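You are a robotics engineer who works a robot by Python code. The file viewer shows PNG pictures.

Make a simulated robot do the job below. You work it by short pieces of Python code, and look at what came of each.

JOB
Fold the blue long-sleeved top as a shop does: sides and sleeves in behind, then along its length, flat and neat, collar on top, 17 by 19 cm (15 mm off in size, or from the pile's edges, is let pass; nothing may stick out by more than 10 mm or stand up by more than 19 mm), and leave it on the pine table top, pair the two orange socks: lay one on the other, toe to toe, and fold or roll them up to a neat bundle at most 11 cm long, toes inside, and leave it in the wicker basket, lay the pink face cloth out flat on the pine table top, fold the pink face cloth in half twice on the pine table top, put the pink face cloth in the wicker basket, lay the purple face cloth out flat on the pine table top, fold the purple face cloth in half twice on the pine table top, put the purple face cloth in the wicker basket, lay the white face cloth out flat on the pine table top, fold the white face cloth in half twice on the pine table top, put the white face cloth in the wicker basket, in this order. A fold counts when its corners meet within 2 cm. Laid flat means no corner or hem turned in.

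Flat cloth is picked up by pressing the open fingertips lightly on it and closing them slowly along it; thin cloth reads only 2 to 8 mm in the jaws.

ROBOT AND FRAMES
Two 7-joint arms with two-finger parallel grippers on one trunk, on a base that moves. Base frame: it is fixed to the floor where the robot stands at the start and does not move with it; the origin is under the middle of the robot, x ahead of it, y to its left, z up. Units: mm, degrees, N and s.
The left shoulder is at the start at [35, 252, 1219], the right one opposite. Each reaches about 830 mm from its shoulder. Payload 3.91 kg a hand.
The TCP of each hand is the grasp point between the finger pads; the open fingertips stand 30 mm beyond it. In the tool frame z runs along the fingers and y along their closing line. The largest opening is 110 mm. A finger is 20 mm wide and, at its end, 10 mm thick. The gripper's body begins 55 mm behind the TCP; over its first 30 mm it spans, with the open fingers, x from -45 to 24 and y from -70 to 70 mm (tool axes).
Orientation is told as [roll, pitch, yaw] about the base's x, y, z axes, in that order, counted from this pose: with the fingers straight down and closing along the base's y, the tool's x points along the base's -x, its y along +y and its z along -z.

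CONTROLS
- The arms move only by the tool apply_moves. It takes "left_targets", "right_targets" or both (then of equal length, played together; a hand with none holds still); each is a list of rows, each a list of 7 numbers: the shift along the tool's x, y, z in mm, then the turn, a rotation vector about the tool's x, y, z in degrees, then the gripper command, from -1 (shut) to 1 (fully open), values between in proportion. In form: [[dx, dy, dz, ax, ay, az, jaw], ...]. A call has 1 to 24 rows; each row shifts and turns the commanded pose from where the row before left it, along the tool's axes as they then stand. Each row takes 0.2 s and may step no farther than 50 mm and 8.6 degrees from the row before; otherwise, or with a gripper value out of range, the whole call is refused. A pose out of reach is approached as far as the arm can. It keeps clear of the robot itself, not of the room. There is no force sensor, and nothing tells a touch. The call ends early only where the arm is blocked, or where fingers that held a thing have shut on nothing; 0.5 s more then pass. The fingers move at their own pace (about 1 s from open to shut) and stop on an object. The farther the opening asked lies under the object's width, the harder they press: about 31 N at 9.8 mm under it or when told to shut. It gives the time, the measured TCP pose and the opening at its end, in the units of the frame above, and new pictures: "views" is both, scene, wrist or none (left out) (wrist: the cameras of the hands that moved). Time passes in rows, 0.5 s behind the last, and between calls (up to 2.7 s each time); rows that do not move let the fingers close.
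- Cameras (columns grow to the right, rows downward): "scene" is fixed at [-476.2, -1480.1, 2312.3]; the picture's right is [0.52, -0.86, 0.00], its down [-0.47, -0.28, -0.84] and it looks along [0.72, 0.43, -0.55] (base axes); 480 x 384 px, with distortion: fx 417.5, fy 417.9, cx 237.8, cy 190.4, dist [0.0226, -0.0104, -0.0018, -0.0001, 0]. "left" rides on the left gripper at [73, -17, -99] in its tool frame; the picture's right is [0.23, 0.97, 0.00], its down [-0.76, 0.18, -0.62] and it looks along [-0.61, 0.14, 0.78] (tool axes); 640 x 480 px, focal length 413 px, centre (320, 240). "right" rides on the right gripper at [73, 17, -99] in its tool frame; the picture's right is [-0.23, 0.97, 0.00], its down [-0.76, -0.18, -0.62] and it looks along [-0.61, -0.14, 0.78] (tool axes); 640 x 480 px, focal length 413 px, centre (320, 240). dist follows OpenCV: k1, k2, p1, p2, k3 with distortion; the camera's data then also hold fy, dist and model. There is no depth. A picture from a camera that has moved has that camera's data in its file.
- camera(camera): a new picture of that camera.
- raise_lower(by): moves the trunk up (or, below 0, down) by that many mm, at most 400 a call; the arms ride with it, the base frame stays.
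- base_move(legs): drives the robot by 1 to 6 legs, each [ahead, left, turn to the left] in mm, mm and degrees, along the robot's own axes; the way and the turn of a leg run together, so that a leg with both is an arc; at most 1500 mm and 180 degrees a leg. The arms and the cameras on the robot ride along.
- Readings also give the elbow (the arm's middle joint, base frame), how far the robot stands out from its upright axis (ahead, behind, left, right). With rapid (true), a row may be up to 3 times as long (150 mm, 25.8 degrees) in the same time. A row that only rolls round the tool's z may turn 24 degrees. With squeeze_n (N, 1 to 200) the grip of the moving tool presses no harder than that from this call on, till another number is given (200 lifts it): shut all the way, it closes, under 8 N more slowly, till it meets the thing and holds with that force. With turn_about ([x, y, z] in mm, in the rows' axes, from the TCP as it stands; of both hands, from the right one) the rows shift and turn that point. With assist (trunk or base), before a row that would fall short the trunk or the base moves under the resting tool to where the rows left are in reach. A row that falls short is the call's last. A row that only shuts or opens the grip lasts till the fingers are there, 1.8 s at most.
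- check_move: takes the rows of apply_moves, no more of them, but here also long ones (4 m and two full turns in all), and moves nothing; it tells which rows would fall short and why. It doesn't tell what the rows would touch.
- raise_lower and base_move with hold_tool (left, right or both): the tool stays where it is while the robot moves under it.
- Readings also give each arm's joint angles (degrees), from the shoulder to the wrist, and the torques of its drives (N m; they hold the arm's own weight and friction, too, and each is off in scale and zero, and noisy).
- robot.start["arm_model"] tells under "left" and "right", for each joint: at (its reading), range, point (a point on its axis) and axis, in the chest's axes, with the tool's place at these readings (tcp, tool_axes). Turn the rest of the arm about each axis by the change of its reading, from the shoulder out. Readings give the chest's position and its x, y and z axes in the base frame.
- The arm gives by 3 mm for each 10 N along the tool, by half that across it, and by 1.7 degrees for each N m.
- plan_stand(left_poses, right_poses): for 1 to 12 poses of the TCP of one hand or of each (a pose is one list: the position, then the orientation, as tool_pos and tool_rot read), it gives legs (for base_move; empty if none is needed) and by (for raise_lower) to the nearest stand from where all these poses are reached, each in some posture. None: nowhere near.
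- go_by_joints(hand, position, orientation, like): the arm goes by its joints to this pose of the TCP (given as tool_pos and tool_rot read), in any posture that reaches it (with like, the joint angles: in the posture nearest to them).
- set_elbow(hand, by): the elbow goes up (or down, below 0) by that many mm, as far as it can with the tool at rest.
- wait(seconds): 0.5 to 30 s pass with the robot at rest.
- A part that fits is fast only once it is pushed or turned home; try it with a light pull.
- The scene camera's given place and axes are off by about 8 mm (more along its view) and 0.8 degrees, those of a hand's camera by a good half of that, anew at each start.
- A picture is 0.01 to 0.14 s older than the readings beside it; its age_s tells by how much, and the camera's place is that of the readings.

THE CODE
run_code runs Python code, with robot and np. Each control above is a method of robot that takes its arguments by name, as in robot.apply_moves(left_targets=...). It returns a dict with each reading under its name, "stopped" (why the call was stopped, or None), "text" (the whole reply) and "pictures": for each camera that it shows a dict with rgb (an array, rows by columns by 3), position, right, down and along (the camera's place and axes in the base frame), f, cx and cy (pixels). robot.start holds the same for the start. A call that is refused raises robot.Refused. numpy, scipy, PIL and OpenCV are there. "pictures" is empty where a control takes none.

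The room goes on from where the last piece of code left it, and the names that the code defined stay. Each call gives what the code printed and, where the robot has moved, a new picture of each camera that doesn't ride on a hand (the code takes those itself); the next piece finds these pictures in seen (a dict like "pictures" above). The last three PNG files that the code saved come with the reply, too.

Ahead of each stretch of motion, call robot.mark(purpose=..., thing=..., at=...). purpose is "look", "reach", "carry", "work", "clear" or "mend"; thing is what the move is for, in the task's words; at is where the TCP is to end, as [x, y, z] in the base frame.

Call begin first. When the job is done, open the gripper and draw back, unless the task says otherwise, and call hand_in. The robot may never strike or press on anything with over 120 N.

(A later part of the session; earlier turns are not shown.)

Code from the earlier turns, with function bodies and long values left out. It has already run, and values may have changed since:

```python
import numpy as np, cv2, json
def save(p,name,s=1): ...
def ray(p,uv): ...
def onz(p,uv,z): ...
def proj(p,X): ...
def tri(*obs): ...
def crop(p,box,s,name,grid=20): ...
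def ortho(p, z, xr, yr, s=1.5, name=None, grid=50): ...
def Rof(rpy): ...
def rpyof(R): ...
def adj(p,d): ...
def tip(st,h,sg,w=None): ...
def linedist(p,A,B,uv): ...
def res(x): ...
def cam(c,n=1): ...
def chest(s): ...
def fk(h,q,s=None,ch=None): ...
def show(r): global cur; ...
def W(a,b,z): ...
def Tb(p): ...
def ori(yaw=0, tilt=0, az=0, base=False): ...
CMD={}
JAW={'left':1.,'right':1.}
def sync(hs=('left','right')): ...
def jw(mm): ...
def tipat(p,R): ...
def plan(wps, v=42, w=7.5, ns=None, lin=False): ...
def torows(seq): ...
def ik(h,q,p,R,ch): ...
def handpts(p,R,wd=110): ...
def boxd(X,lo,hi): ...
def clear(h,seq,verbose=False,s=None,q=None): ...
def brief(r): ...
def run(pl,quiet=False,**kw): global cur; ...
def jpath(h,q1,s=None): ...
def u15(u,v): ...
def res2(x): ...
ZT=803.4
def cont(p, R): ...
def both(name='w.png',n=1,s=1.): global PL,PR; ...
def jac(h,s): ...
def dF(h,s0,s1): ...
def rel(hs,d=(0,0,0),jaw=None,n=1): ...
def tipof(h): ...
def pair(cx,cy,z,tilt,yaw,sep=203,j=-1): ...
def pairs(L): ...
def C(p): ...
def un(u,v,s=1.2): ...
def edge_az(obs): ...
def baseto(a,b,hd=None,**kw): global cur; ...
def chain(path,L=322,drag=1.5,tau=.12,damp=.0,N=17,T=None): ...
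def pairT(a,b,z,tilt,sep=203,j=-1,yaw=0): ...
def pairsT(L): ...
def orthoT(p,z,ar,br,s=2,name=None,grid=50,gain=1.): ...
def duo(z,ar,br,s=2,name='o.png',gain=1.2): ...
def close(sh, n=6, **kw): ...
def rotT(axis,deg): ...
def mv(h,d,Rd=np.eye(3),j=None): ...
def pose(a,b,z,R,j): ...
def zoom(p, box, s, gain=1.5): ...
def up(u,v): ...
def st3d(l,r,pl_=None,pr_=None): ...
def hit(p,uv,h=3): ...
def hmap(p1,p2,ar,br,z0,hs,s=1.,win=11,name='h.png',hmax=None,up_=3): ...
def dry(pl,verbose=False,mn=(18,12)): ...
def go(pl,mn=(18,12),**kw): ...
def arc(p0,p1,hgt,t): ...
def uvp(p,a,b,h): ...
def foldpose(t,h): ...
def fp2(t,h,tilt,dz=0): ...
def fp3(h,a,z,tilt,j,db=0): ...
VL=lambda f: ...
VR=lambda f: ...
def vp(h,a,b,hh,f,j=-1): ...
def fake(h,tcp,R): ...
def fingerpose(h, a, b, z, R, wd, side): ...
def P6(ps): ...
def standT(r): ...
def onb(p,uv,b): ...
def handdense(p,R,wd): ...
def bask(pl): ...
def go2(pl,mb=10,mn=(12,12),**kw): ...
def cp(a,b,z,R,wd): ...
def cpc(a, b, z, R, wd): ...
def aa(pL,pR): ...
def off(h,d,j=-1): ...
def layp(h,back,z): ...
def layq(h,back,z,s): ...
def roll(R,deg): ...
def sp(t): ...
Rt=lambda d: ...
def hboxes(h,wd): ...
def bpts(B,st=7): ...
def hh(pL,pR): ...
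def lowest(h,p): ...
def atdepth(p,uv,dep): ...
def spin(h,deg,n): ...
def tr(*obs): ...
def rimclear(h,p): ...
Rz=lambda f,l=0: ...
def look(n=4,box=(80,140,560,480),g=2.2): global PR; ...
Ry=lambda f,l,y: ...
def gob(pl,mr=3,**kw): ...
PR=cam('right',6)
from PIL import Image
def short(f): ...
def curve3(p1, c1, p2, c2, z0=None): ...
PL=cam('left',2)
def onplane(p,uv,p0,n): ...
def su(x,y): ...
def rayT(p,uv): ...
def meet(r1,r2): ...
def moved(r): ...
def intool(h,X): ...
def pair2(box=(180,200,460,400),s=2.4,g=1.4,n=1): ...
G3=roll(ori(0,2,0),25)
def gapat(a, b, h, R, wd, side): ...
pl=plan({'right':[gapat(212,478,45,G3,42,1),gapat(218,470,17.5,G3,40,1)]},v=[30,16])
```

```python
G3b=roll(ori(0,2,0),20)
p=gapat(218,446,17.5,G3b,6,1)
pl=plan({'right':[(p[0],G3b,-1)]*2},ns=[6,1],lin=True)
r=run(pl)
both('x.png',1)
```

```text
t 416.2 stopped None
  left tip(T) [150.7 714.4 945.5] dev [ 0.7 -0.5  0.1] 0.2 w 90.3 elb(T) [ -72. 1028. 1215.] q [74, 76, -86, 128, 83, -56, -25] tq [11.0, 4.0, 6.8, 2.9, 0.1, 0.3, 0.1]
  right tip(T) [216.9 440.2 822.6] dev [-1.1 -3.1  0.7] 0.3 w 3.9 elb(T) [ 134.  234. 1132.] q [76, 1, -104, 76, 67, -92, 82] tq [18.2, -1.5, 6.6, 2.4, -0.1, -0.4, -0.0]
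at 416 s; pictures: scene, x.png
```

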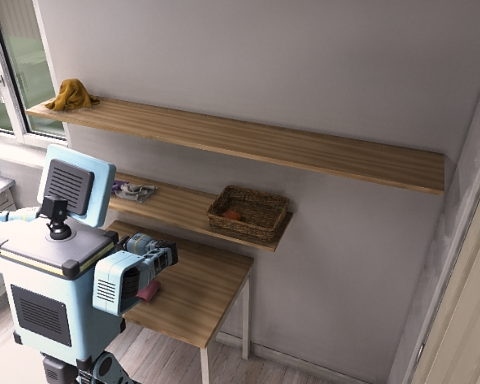

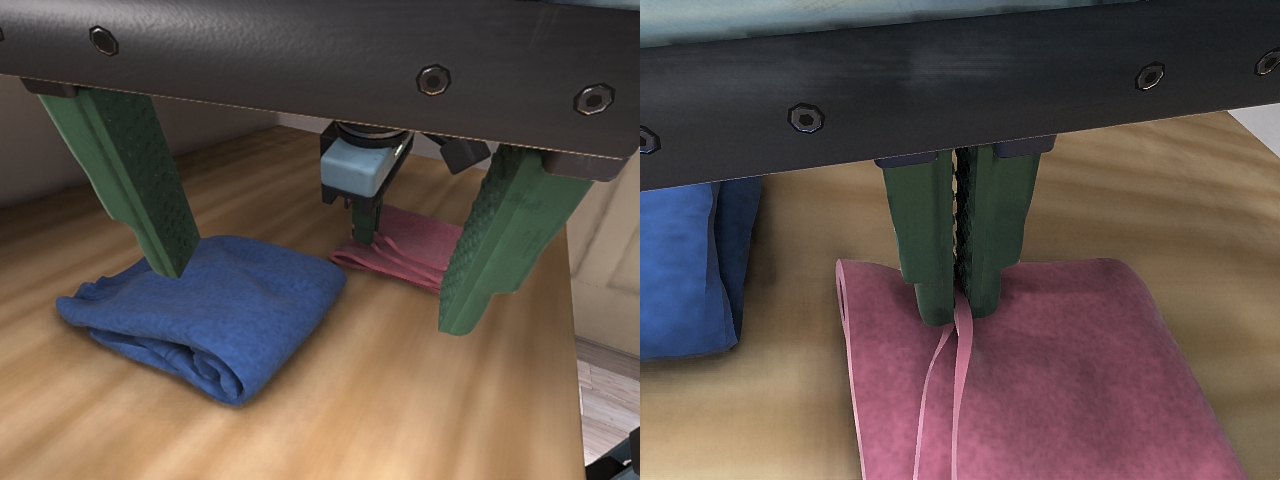

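```python
pl=plan({'right':[mv('right',(1,12,6)),mv('right',(3,28,3),rotT((1,0,0),-5))]},v=8)
r=go(pl,mn=(12,12))
both('x.png',1)
print(hit(PR,[(260,270)],12))
```

```text
right min clear shelf/upper/table/wall [ 87. 386.  68. 337.] ikerr 0.1 q_end [  76.   -9. -105.   63.   68.  -95.   79.] elb [ 513. -480. 1131.]
rows 5 room 68 arm-arm 148.0 106.0 at 5 | every row is in reach | OK
t 417.7 stopped None
  left tip(T) [150.6 714.5 945.5] dev [ 0.6 -0.4  0.1] 0.2 w 90.3 elb(T) [ -72. 1028. 1215.] q [74, 76, -86, 128, 83, -56, -25] tq [11.0, 3.9, 6.9, 3.0, 0.2, 0.4, 0.0]
  right tip(T) [219.3 468.5 826.5] dev [-1.6 -2.7  1.6] 0.4 w 3.6 elb(T) [ 125.  285. 1131.] q [76, -8, -104, 65, 68, -96, 79] tq [18.7, -3.1, 6.4, 1.8, -0.2, -0.5, -0.0]
[[238.7 482.1]]
at 418 s; pictures: scene, x.png
```

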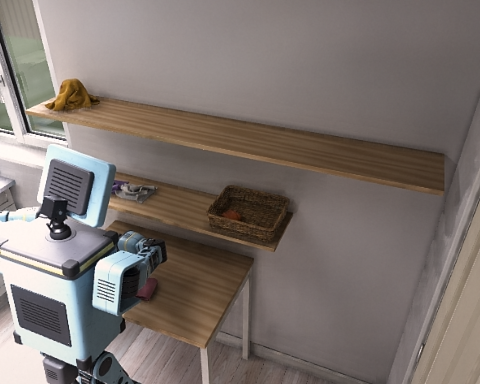

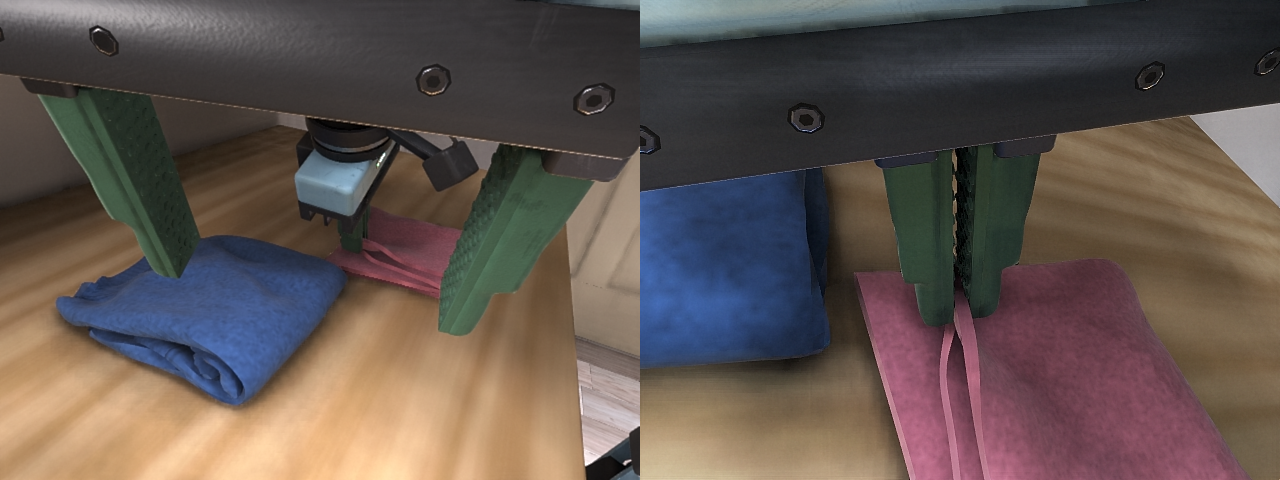

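```python
print('edge before',hit(PR,[(216,272),(237,370),(258,470)],11))
pl=plan({'right':[mv('right',(0,-4,-6)),mv('right',(0,-40,-6),rotT((1,0,0),5)),mv('right',(0,-48,36),rotT((1,0,0),8))]},ns=[1,3,3])
r=go(pl,mn=(12,12))
both('x.png',1)
```

```text
edge before [[236.8 499.1]
 [198.5 495. ]
 [169.4 492. ]]
right min clear shelf/upper/table/wall [ 66. 366.  62. 337.] ikerr 0.2 q_end [  80.    7. -100.   85.   69.  -93.   82.] elb [ 545. -566. 1151.]
rows 7 room 62 arm-arm 106.0 111.0 at 0 | every row is in reach | OK
t 419.6 stopped None
  left tip(T) [150.6 714.6 945.3] dev [ 0.6 -0.3 -0.1] 0.2 w 90.3 elb(T) [ -72. 1028. 1215.] q [74, 76, -86, 128, 83, -56, -25] tq [11.2, 3.6, 7.0, 3.2, 0.1, 0.3, 0.1]
  right tip(T) [219.6 419.9 861.4] dev [-1.4 -3.3  0.5] 0.4 w 3.6 elb(T) [ 143.  194. 1152.] q [80, 7, -100, 86, 69, -93, 82] tq [19.3, -1.2, 7.8, 2.3, -0.0, -0.2, -0.0]
at 420 s; pictures: scene, x.png
```

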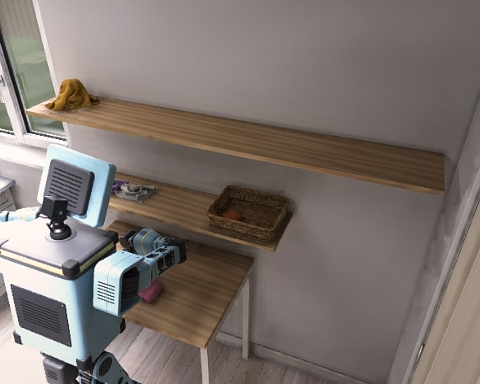

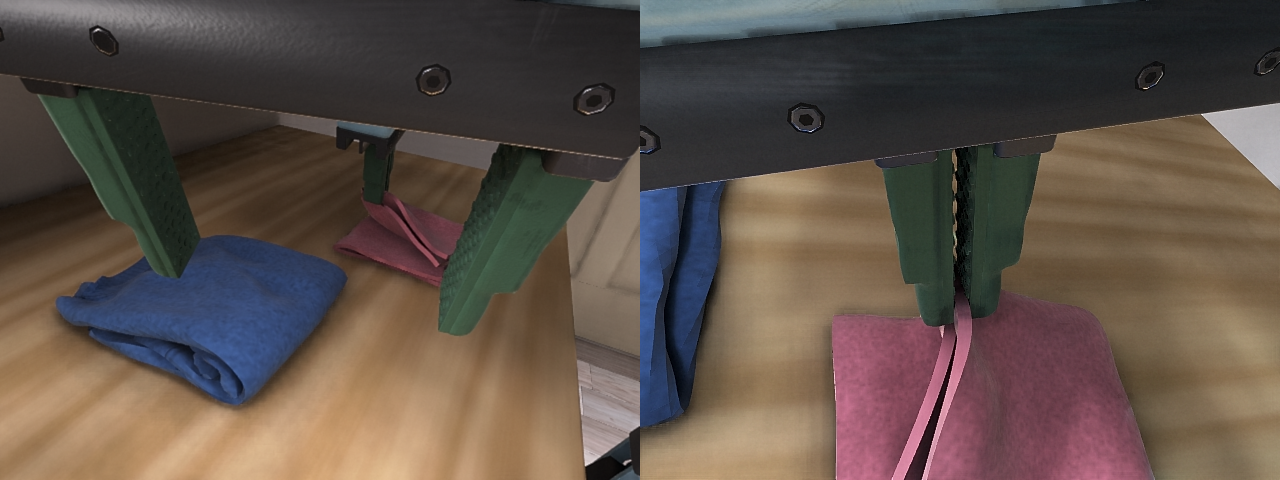

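```python
print('edge',hit(PR,[(193,318),(194,400),(196,475)],11),hit(PL,[(335,247),(440,285)],6))
pl=plan({'right':[mv('right',(1,10,6)),mv('right',(2,24,-3),rotT((1,0,0),-6))]},v=9)
r=go(pl,mn=(12,12))
both('x.png',1)
```

```text
edge [[242.4 457.8]
 [206.2 458.3]
 [180.3 458.4]] [[245.4 449.7]
 [126.  458.1]]
right min clear shelf/upper/table/wall [ 63. 363. 105. 335.] ikerr 0.2 q_end [  80.   -2. -102.   75.   70.  -97.   81.] elb [ 535. -517. 1150.]
rows 4 room 63 arm-arm 180.0 136.0 at 4 | every row is in reach | OK
t 420.8 stopped None
  left tip(T) [150.7 714.5 945.5] dev [ 0.7 -0.4  0.1] 0.2 w 90.3 elb(T) [ -72. 1028. 1215.] q [74, 76, -86, 128, 83, -56, -25] tq [11.1, 4.3, 6.8, 2.9, 0.2, 0.4, 0.0]
  right tip(T) [221.7 444.  859. ] dev [-1.2 -3.3  1.1] 0.3 w 3.6 elb(T) [ 140.  243. 1149.] q [80, -1, -102, 76, 69, -97, 81] tq [18.6, -0.9, 7.3, 2.4, -0.1, -0.3, 0.0]
at 421 s; pictures: scene, x.png
```

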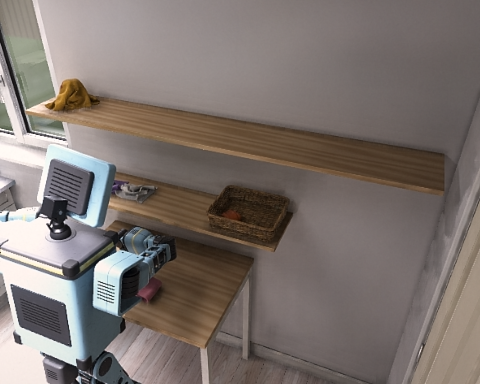

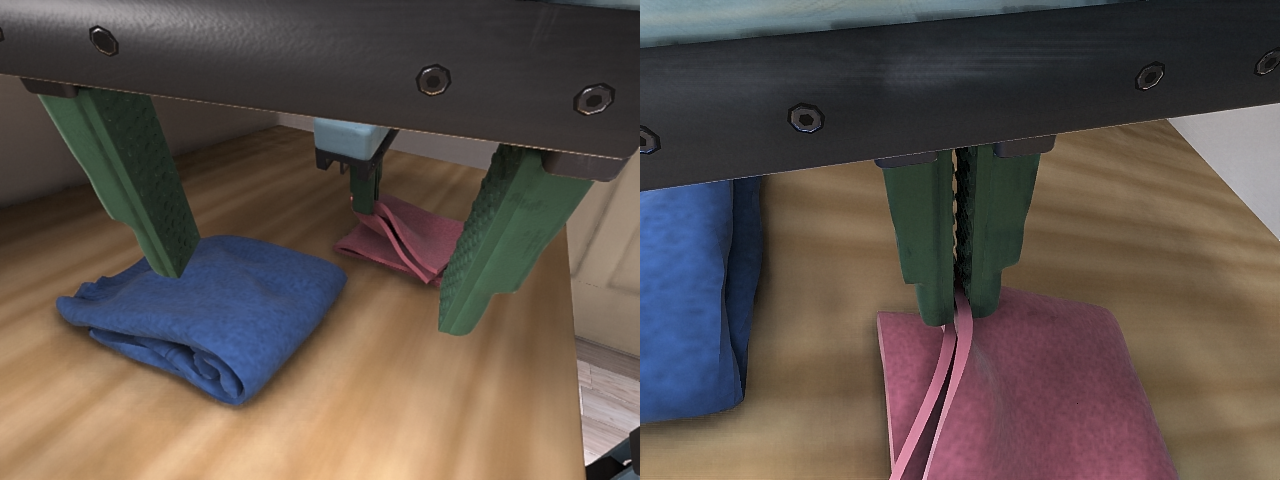

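```python
pl=plan({'right':[mv('right',(2,-1,-31))]},v=10)
r=go(pl,mn=(12,12))
both('x.png',1)
print('edge',hit(PR,[(240,312),(250,470)],11))
```

```text
right min clear shelf/upper/table/wall [ 70. 370.  74. 333.] ikerr 0.1 q_end [  76.   -3. -103.   70.   67.  -94.   80.] elb [ 526. -512. 1132.]
rows 4 room 74 arm-arm 136.0 136.0 at 1 | every row is in reach | OK
t 422.1 stopped None
  left tip(T) [150.6 714.6 945.4] dev [ 0.6 -0.3 -0. ] 0.2 w 90.3 elb(T) [ -72. 1028. 1215.] q [74, 76, -86, 128, 83, -56, -25] tq [11.0, 3.4, 6.7, 3.1, 0.1, 0.4, 0.1]
  right tip(T) [223.7 443.8 828.3] dev [-1.2 -2.5  1.4] 0.4 w 3.6 elb(T) [ 134.  251. 1136.] q [77, -2, -104, 72, 68, -94, 80] tq [19.0, -1.8, 7.0, 1.7, -0.1, -0.3, -0.0]
edge [[226.3 466.9]
 [174.9 469.4]]
at 422 s; pictures: scene, x.png
```

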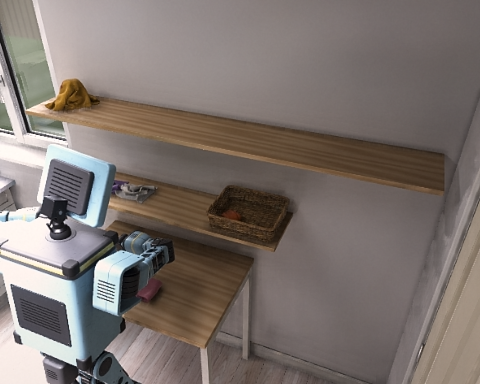

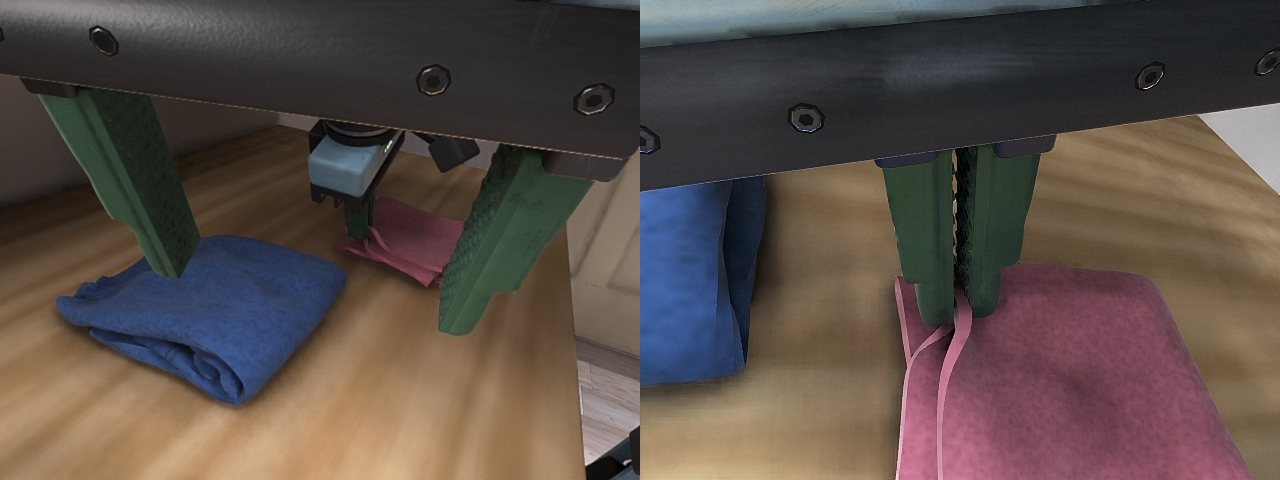

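```python
pl=plan({'right':[mv('right',(0,5,-1),j=jw(15)),mv('right',(0,14,14),j=jw(30)),pose(140,440,ZT+85,roll(ori(0,4,0),10),jw(56))]},ns=[2,2,4])
robot.mark(purpose='clear',thing='pink face cloth',at=[float(x) for x in pl['right'][-1][0]])
r=go(pl,mn=(12,12))
both('x.png',4)
Image.fromarray(np.hstack([zoom(PL,(315,180,455,300),5,1.4)])).save('z1.png')
orthoT(PR,ZT+16,(80,290),(300,510),4,'o.png',gain=1.4)
```

```text
right min clear shelf/upper/table/wall [ 78. 367.  73. 333.] ikerr 0.2 q_end [ 80.  11. -99. 107.  67. -94.  99.] elb [ 547. -590. 1151.]
rows 8 room 73 arm-arm 137.0 123.0 at 4 | every row is in reach | OK
t 424.3 stopped None
  left tip(T) [151.  714.9 945.3] dev [ 0.9  0.  -0.1] 0.2 w 90.3 elb(T) [ -72. 1028. 1215.] q [74, 76, -86, 128, 83, -56, -25] tq [11.6, 3.6, 6.9, 3.1, 0.1, 0.3, 0.1]
  right tip(T) [139.1 437.2 889.3] dev [-0.8 -2.9  0.9] 0.2 w 56.1 elb(T) [ 140.  169. 1151.] q [80, 12, -99, 108, 67, -94, 99] tq [16.5, -1.1, 8.0, 2.5, 0.0, -0.2, -0.1]
at 424 s; pictures: scene, x.png, z1.png, o.png
```

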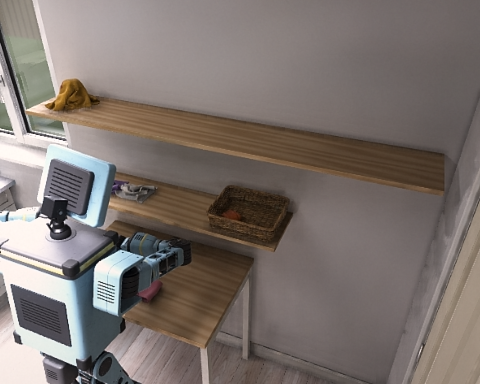

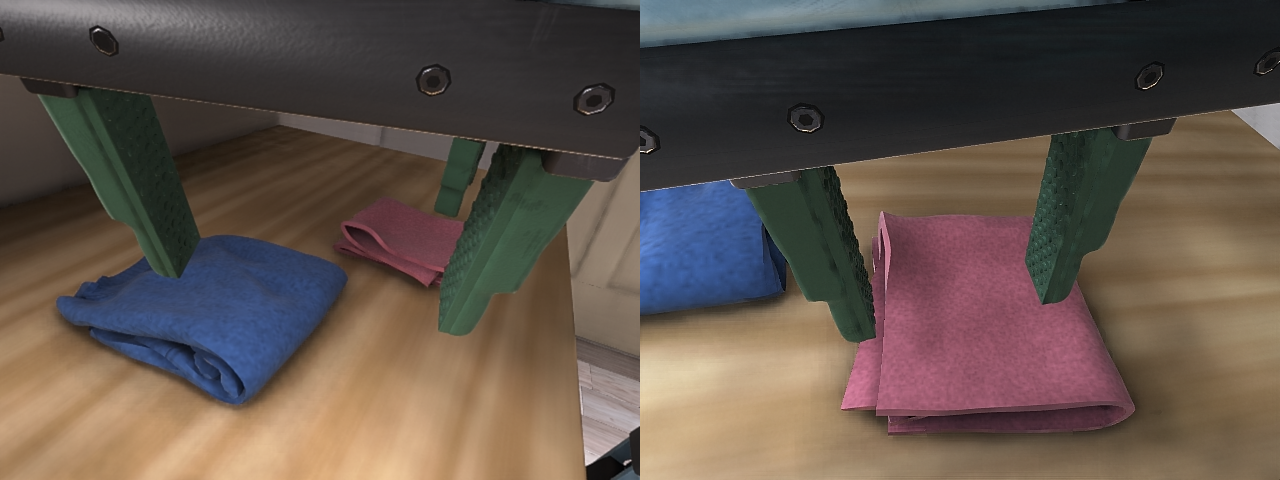

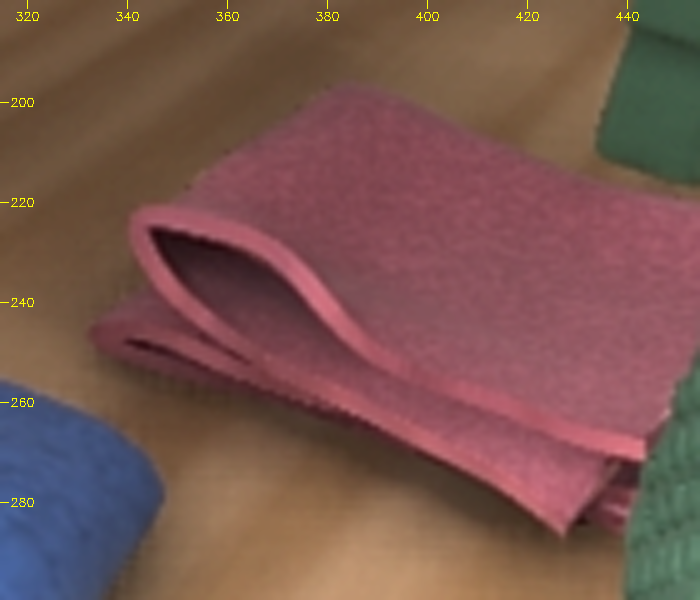

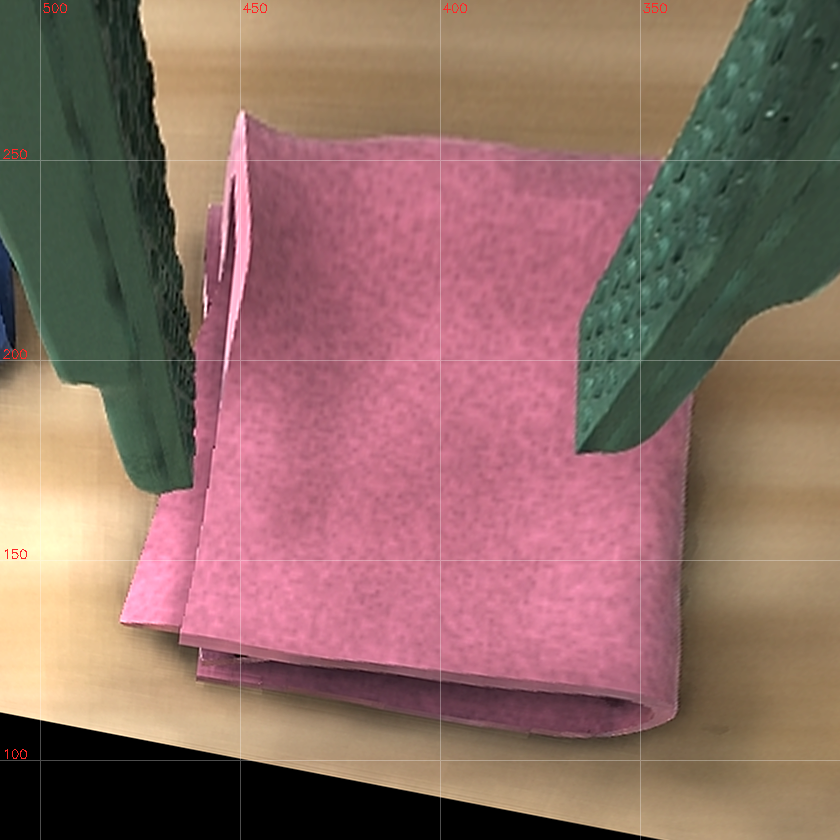

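```python
print('inner',st3d((427,286),(202,408)),'far top',st3d((341,223),(241,211)),'far low',st3d((333,246),(233,238)))
print('top',hit(PR,[(237,409)],20),'low2',hit(PR,[(249,420)],9),'low1',hit(PR,[(249,434)],0))
Image.fromarray(zoom(PR,(180,340,340,450),7,1.5)).save('z1.png')
```

```text
inner (array([136. , 479.6,  13.3]), 0.1) far top (array([240.8, 452.2,  37.2]), 1.2) far low (array([245. , 456.5,   9.8]), 1.0)
top [[130.2 464.7]] low2 [[128.7 459.3]] low1 [[125.6 459.4]]
at 424 s; pictures: z1.png
```

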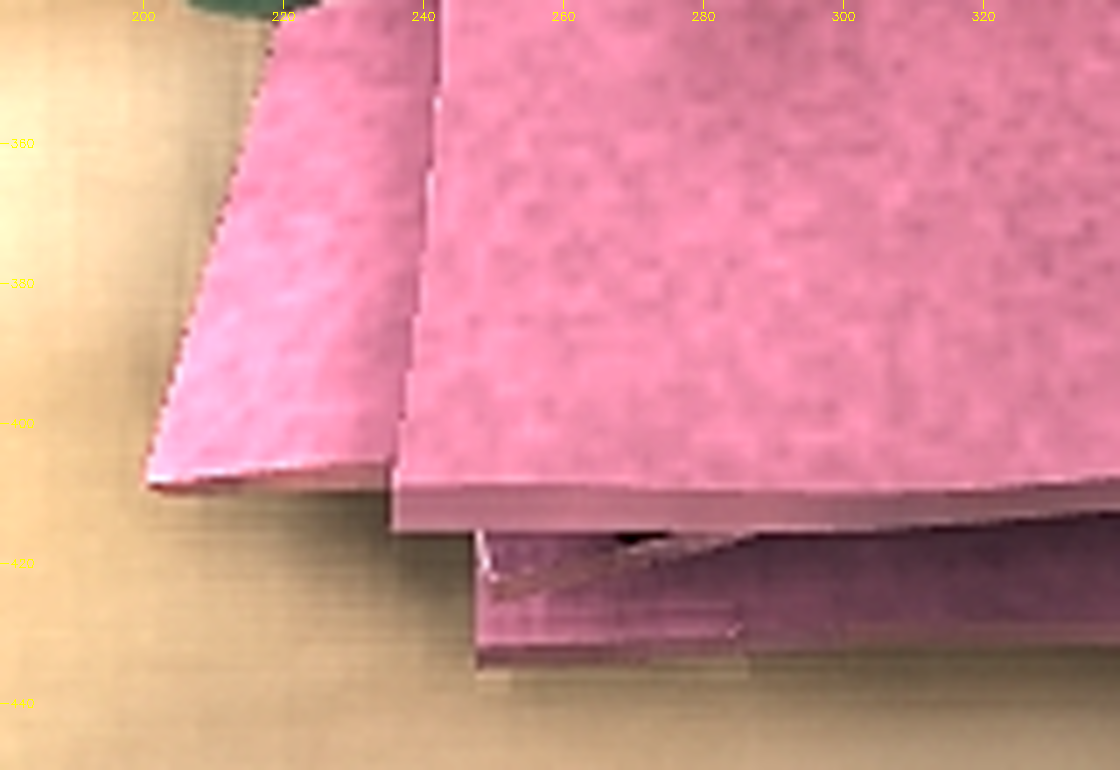

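```python
Gp=roll(ori(0,2,0),-6);Gq=roll(ori(0,2,0),6)
pl=plan({'right':[pose(143,492,ZT+48,roll(ori(0,3,0),0),jw(18)),pose(145,500,ZT+14,Gp,-1),pose(145,497,ZT+4,Gp,-1),pose(140,480,ZT+4,Gp,-1)]},ns=[3,2,1,4])
robot.mark(purpose='mend',thing='pink face cloth',at=[float(x) for x in pl['right'][-1][0]])
r=go(pl,mn=(12,12))
both('x.png',1)
```

```text
right min clear shelf/upper/table/wall [112. 367.  80. 400.] ikerr 0.2 q_end [  70.   14. -100.  100.   57.  -73.   92.] elb [ 524. -611. 1097.]
rows 10 room 80 arm-arm 158.0 132.0 at 3 | every row is in reach | OK
t 426.8 stopped None
  left tip(T) [150.7 714.6 945.4] dev [ 0.7 -0.3 -0. ] 0.2 w 90.3 elb(T) [ -72. 1028. 1215.] q [74, 76, -86, 128, 83, -56, -25] tq [11.2, 3.7, 6.8, 3.1, 0.1, 0.3, 0.1]
  right tip(T) [138.3 476.6 808.4] dev [-1.7 -3.4  1. ] 0.1 w 0.0 elb(T) [ 113.  153. 1098.] q [69, 14, -100, 101, 57, -74, 92] tq [16.2, -0.8, 7.3, 4.2, -0.1, 0.1, -0.0]
at 427 s; pictures: scene, x.png
```

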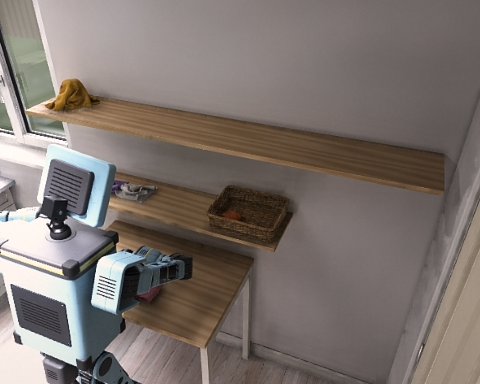

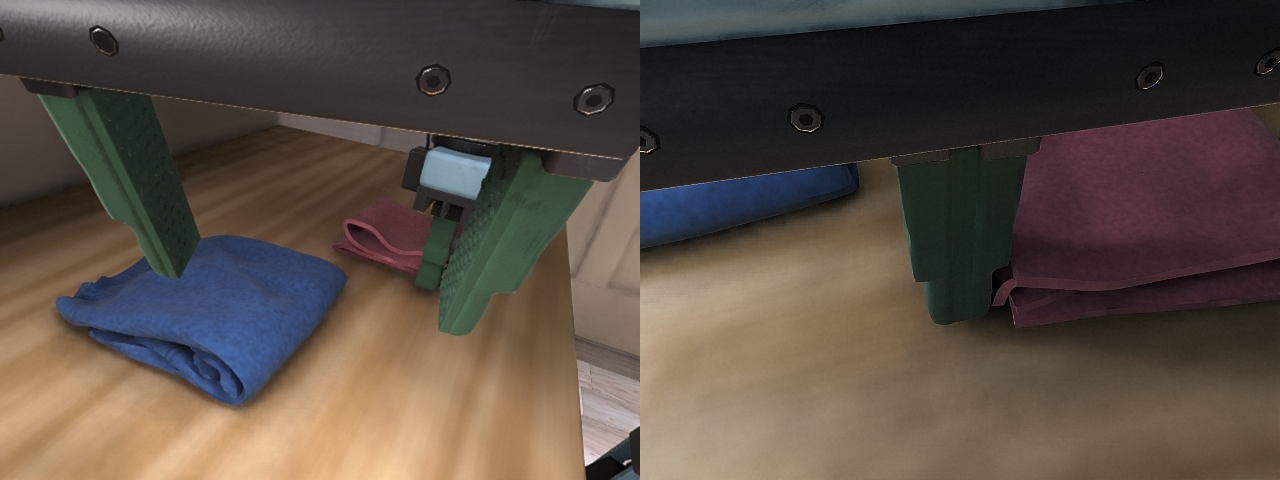

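```python
pl=plan({'right':[mv('right',(0,-5,8)),mv('right',(10,-6,42)),pose(222,447,ZT+52,Gq,-1),pose(226,445,ZT+12,Gq,-1),pose(226,445,ZT+12,Gq,-1),pose(205,445,ZT+55,Gq,jw(20)),pose(140,440,ZT+85,roll(ori(0,4,0),8),jw(56))]},ns=[2,1.5,2.5,3,2,2,3])
r=go(pl,mn=(12,12))
both('x.png',4)
Image.fromarray(np.hstack([zoom(PL,(315,180,455,300),5,1.4)])).save('z1.png')
orthoT(PR,ZT+12,(80,290),(300,510),4,'o.png',gain=1.4)
```

```text
right min clear shelf/upper/table/wall [ 64. 366.  80. 333.] ikerr 0.2 q_end [ 80.  12. -99. 108.  66. -92.  98.] elb [ 547. -599. 1151.]
rows 16 room 64 arm-arm 156.0 159.0 at 0 | every row is in reach | OK
t 430.5 stopped None
  left tip(T) [150.8 714.5 945.5] dev [ 0.8 -0.4  0.1] 0.2 w 90.3 elb(T) [ -72. 1028. 1215.] q [74, 76, -86, 128, 83, -56, -25] tq [11.0, 3.8, 6.7, 2.8, 0.1, 0.3, 0.1]
  right tip(T) [138.9 436.2 890. ] dev [-1.  -3.8  1.6] 0.1 w 55.8 elb(T) [ 140.  162. 1153.] q [80, 13, -99, 109, 67, -92, 99] tq [16.4, -1.2, 7.9, 2.6, 0.0, -0.1, -0.1]
at 430 s; pictures: scene, x.png, z1.png, o.png
```

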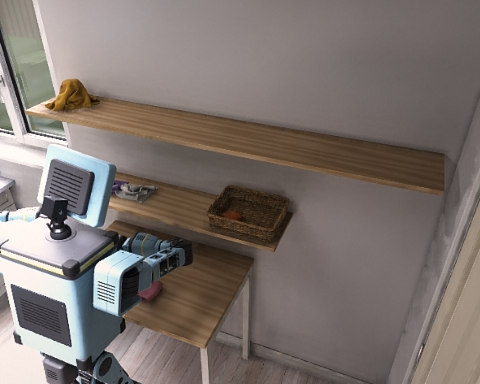

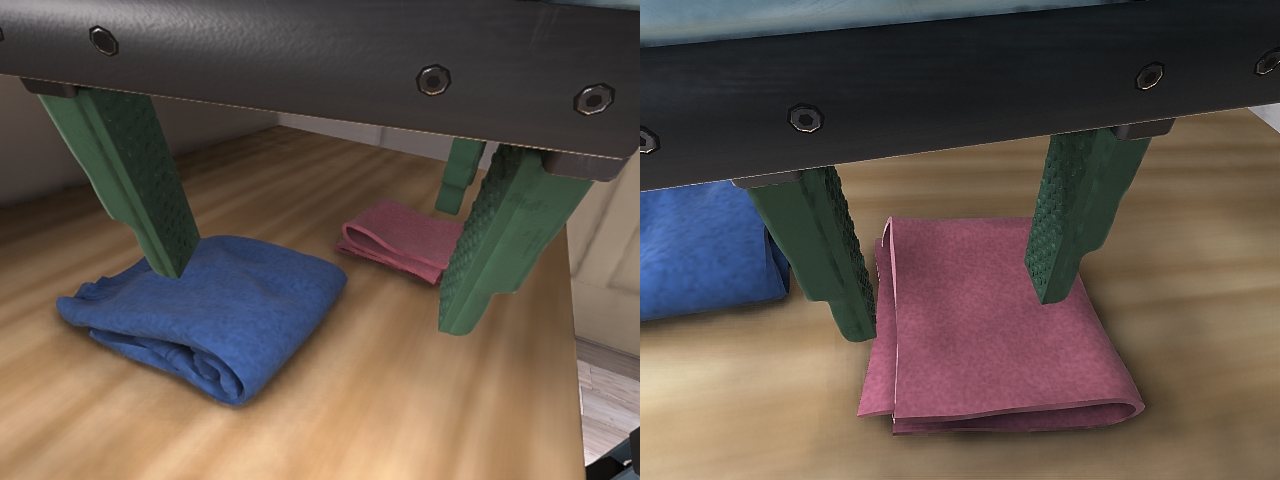

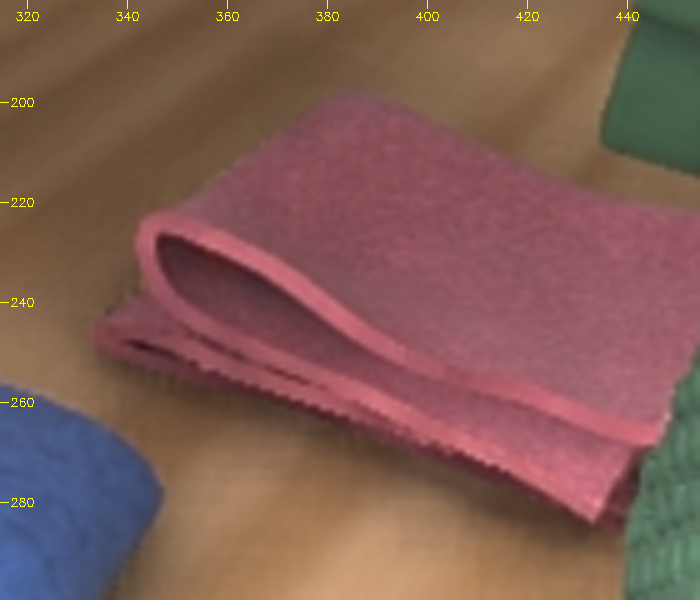

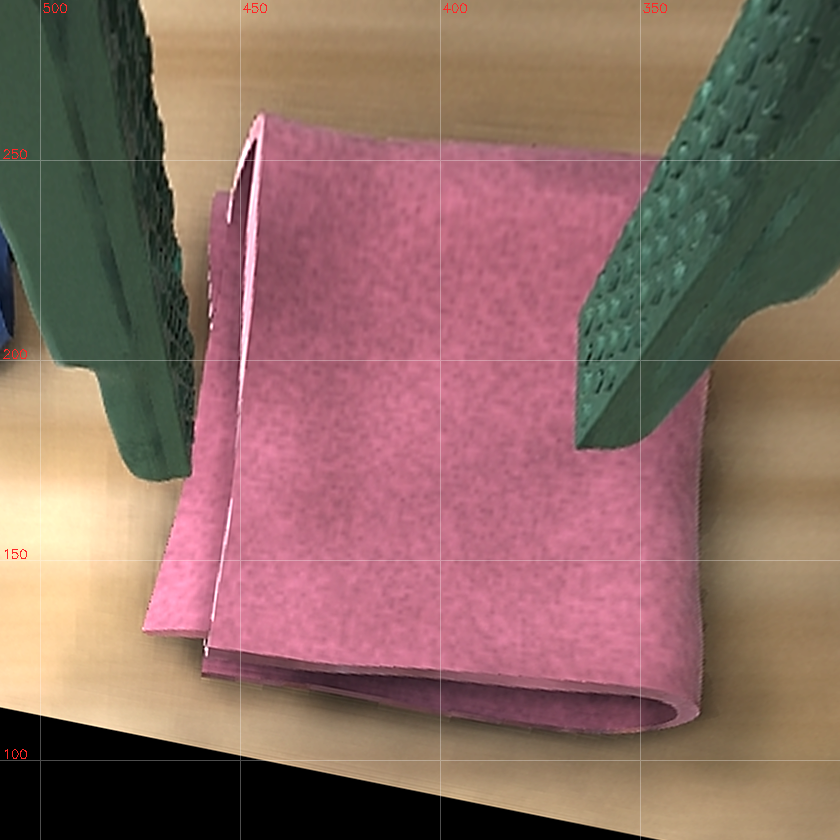

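```python
both('x.png',12)
Image.fromarray(zoom(PR,(200,385,290,445),12,1.6)).save('z1.png')
Image.fromarray(zoom(PL,(400,250,455,300),14,1.6)).save('z2.png')
print('inner',st3d((434,283),(218,415)))
for h in (14,17,20): print('top',h,hit(PR,[(254,419)],h))
print('low1',hit(PR,[(252,436)],0))
```

```text
inner (array([131. , 473.9,  15.9]), 0.1)
top 14 [[127.1 458.4]]
top 17 [[126.  458.6]]
top 20 [[124.9 458.7]]
low1 [[124.6 459.5]]
at 430 s; pictures: x.png, z1.png, z2.png
```

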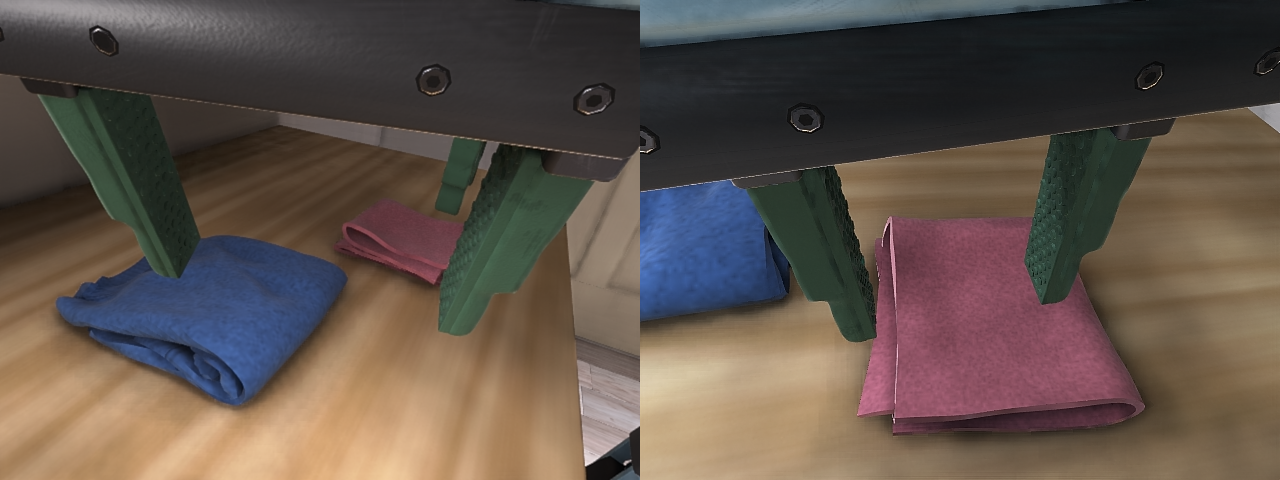

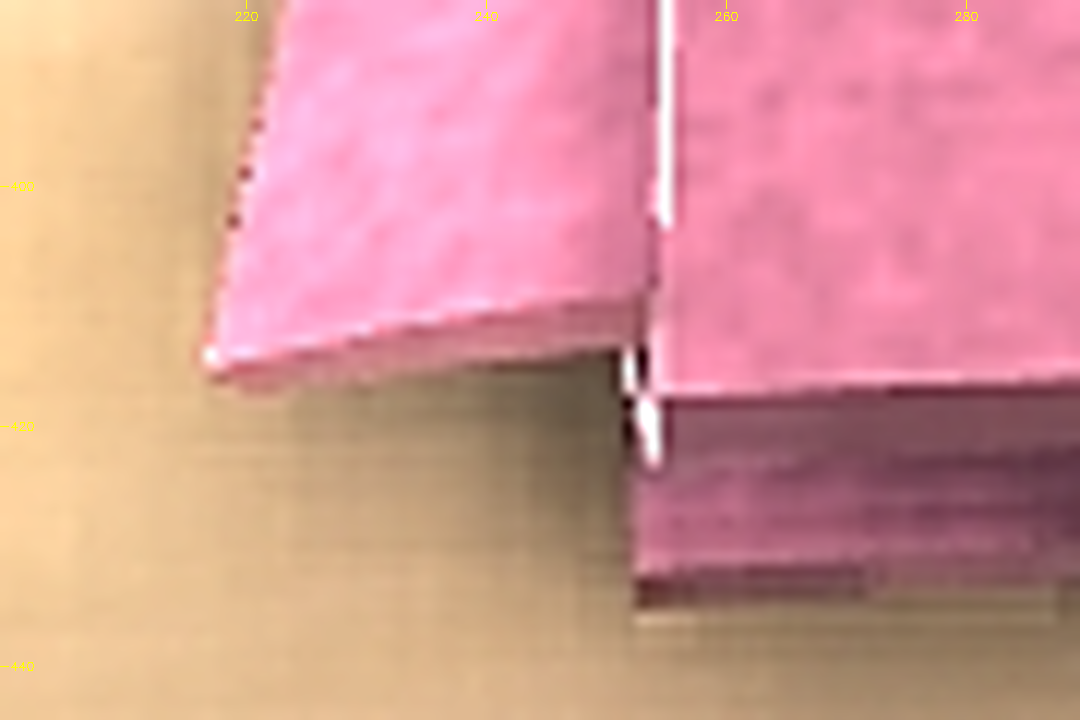

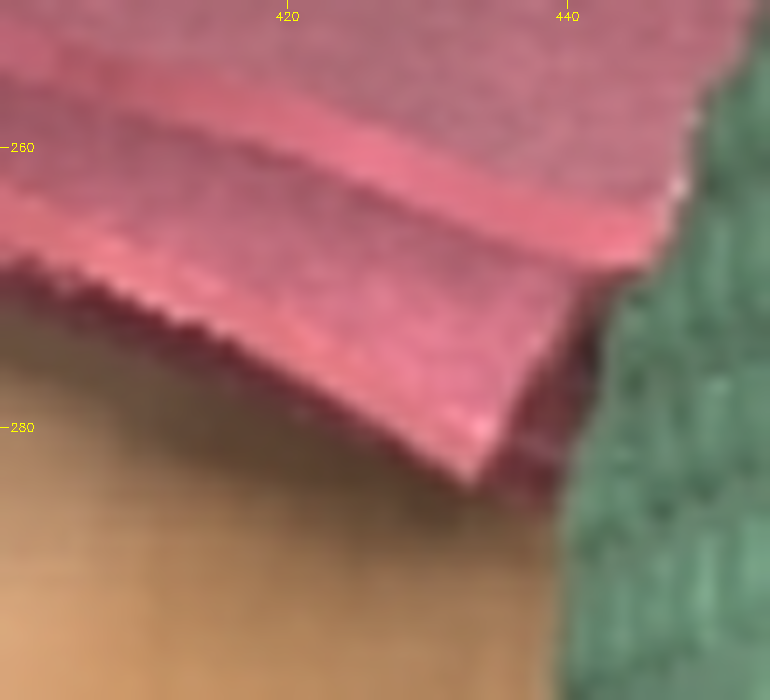

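```python
G4n=roll(ori(0,6,0),24)
pl=plan({'right':[gapat(146,488,30,G4n,56,1),gapat(146,484,6.5,G4n,56,1),gapat(142,466,6.5,G4n,56,1),gapat(146,477,7,G4n,56,1)]},ns=[3,2,3,2])
robot.mark(purpose='reach',thing='pink face cloth',at=[float(x) for x in pl['right'][-1][0]])
print([hh((CMD['left'][0],CMD['left'][1],JAW['left']),p) for p in pl['right']],lowest('right',pl['right'][-1])-[0,0,ZT])
r=go(pl,mn=(12,12))
both('x.png',2)
```

```text
[161, 140, 109, 80, 80, 83, 89, 97, 101, 98, 90] [116.  550.   64.6]
right min clear shelf/upper/table/wall [112. 365.  64. 400.] ikerr 0.2 q_end [  76.   -2. -109.   87.   65.  -97.   98.] elb [ 525. -517. 1124.]
rows 10 room 64 arm-arm 163.0 92.0 at 3 | every row is in reach | OK
t 432.8 stopped None
  left tip(T) [150.6 714.7 945.3] dev [ 0.6 -0.2 -0.1] 0.2 w 90.3 elb(T) [ -72. 1028. 1215.] q [74, 76, -86, 128, 83, -56, -25] tq [11.6, 3.8, 7.0, 3.1, 0.2, 0.4, 0.1]
  right tip(T) [143.5 448.  822.5] dev [-1.3 -3.4  0.8] 0.3 w 55.8 elb(T) [ 129.  246. 1124.] q [75, -2, -108, 88, 65, -98, 98] tq [16.8, -2.3, 7.1, 2.5, -0.2, -0.3, -0.0]
at 433 s; pictures: scene, x.png
```

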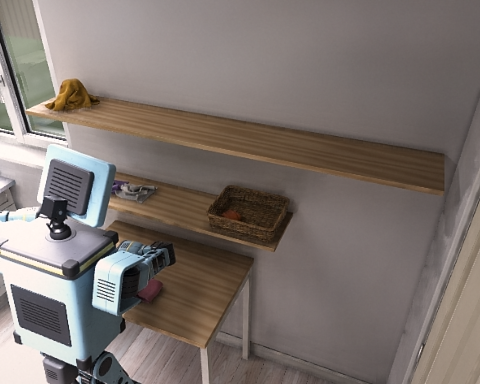

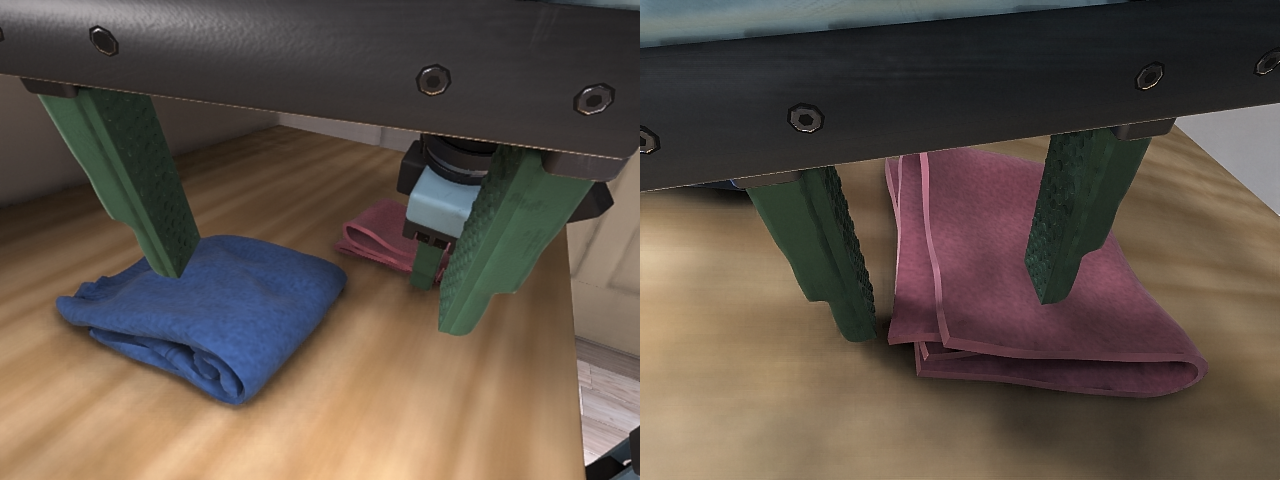

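```python
print('inner',hit(PR,[(249,343)],12),'low',hit(PR,[(277,376)],0),'top',hit(PR,[(305,344)],18))
G4=roll(ori(0,5,0),9.5);G4m=roll(ori(0,5,0),15);G4e=roll(ori(0,5,0),26)
pl=plan({'right':[cpc(162,445,ZT+3,roll(ori(0,5,0),15),59),cpc(164,444,ZT-0.8,G4,59)]},ns=[2,2])
r=go(pl,mn=(12,12))
both('x.png',1)
```

```text
inner [[129.7 471.7]] low [[124.3 459.3]] top [[125.2 455.5]]
right min clear shelf/upper/table/wall [122. 395.  65. 400.] ikerr 0.0 q_end [  74.    9. -105.   94.   60.  -84.   93.] elb [ 533. -580. 1120.]
rows 4 room 70 arm-arm 104.0 127.0 at 0 | every row is in reach | OK
t 434.0 stopped None
  left tip(T) [150.5 714.5 945.5] dev [ 0.5 -0.4  0.1] 0.2 w 90.3 elb(T) [ -72. 1028. 1215.] q [74, 76, -86, 128, 83, -56, -25] tq [10.9, 3.5, 6.8, 2.8, 0.1, 0.3, 0.1]
  right tip(T) [162.1 441.1 811.6] dev [-2. -3.  2.] 0.4 w 58.8 elb(T) [ 129.  184. 1121.] q [75, 9, -105, 95, 60, -84, 94] tq [16.3, -1.0, 6.7, 2.9, -0.1, -0.1, -0.0]
at 434 s; pictures: scene, x.png
```

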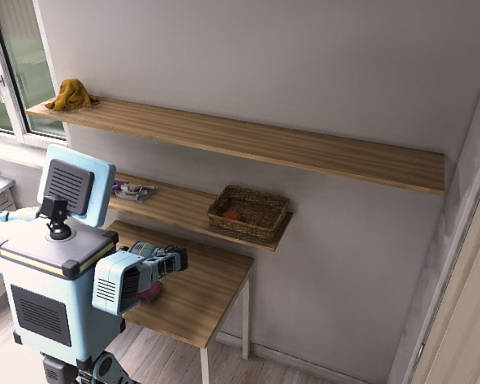

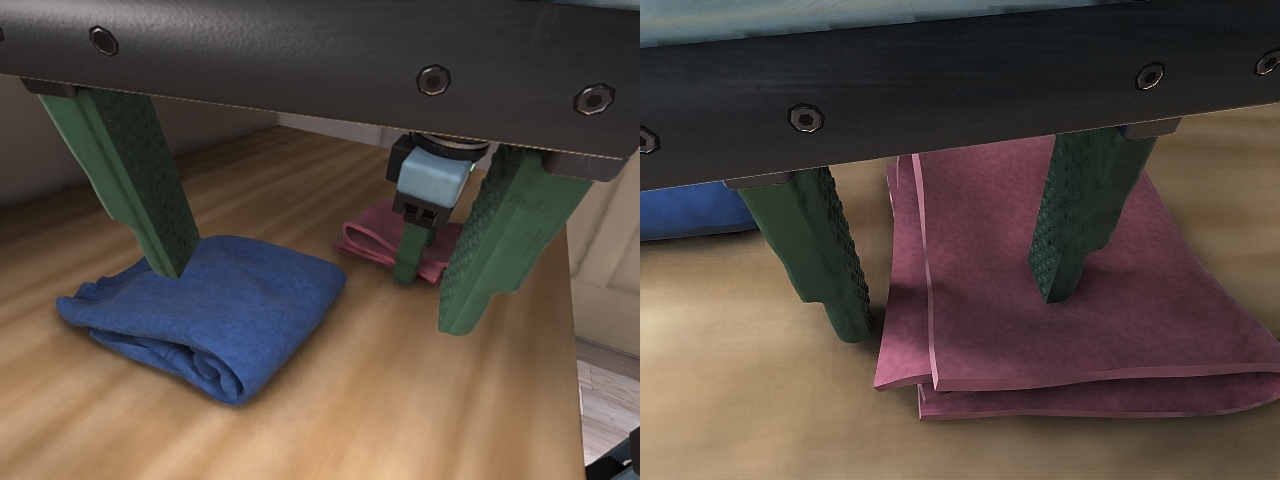

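```python
pl=plan({'right':[cpc(164,430,ZT-1.2,G4m,30)]},ns=[6],lin=True)
r=run(pl)
both('x.png',1)
Image.fromarray(zoom(PR,(200,230,480,450),4,1.6)).save('z1.png')
```

```text
t 435.9 stopped None
  left tip(T) [150.5 714.7 945.3] dev [ 0.5 -0.2 -0.1] 0.2 w 90.3 elb(T) [ -72. 1028. 1215.] q [74, 76, -86, 128, 83, -56, -25] tq [11.3, 4.3, 6.9, 3.2, 0.1, 0.3, 0.1]
  right tip(T) [162.6 426.5 811.7] dev [-1.3 -3.3  2.7] 0.4 w 30.3 elb(T) [ 130.  192. 1122.] q [75, 8, -106, 93, 62, -89, 94] tq [16.1, -0.9, 6.7, 3.0, -0.1, -0.0, -0.1]
at 436 s; pictures: scene, x.png, z1.png
```

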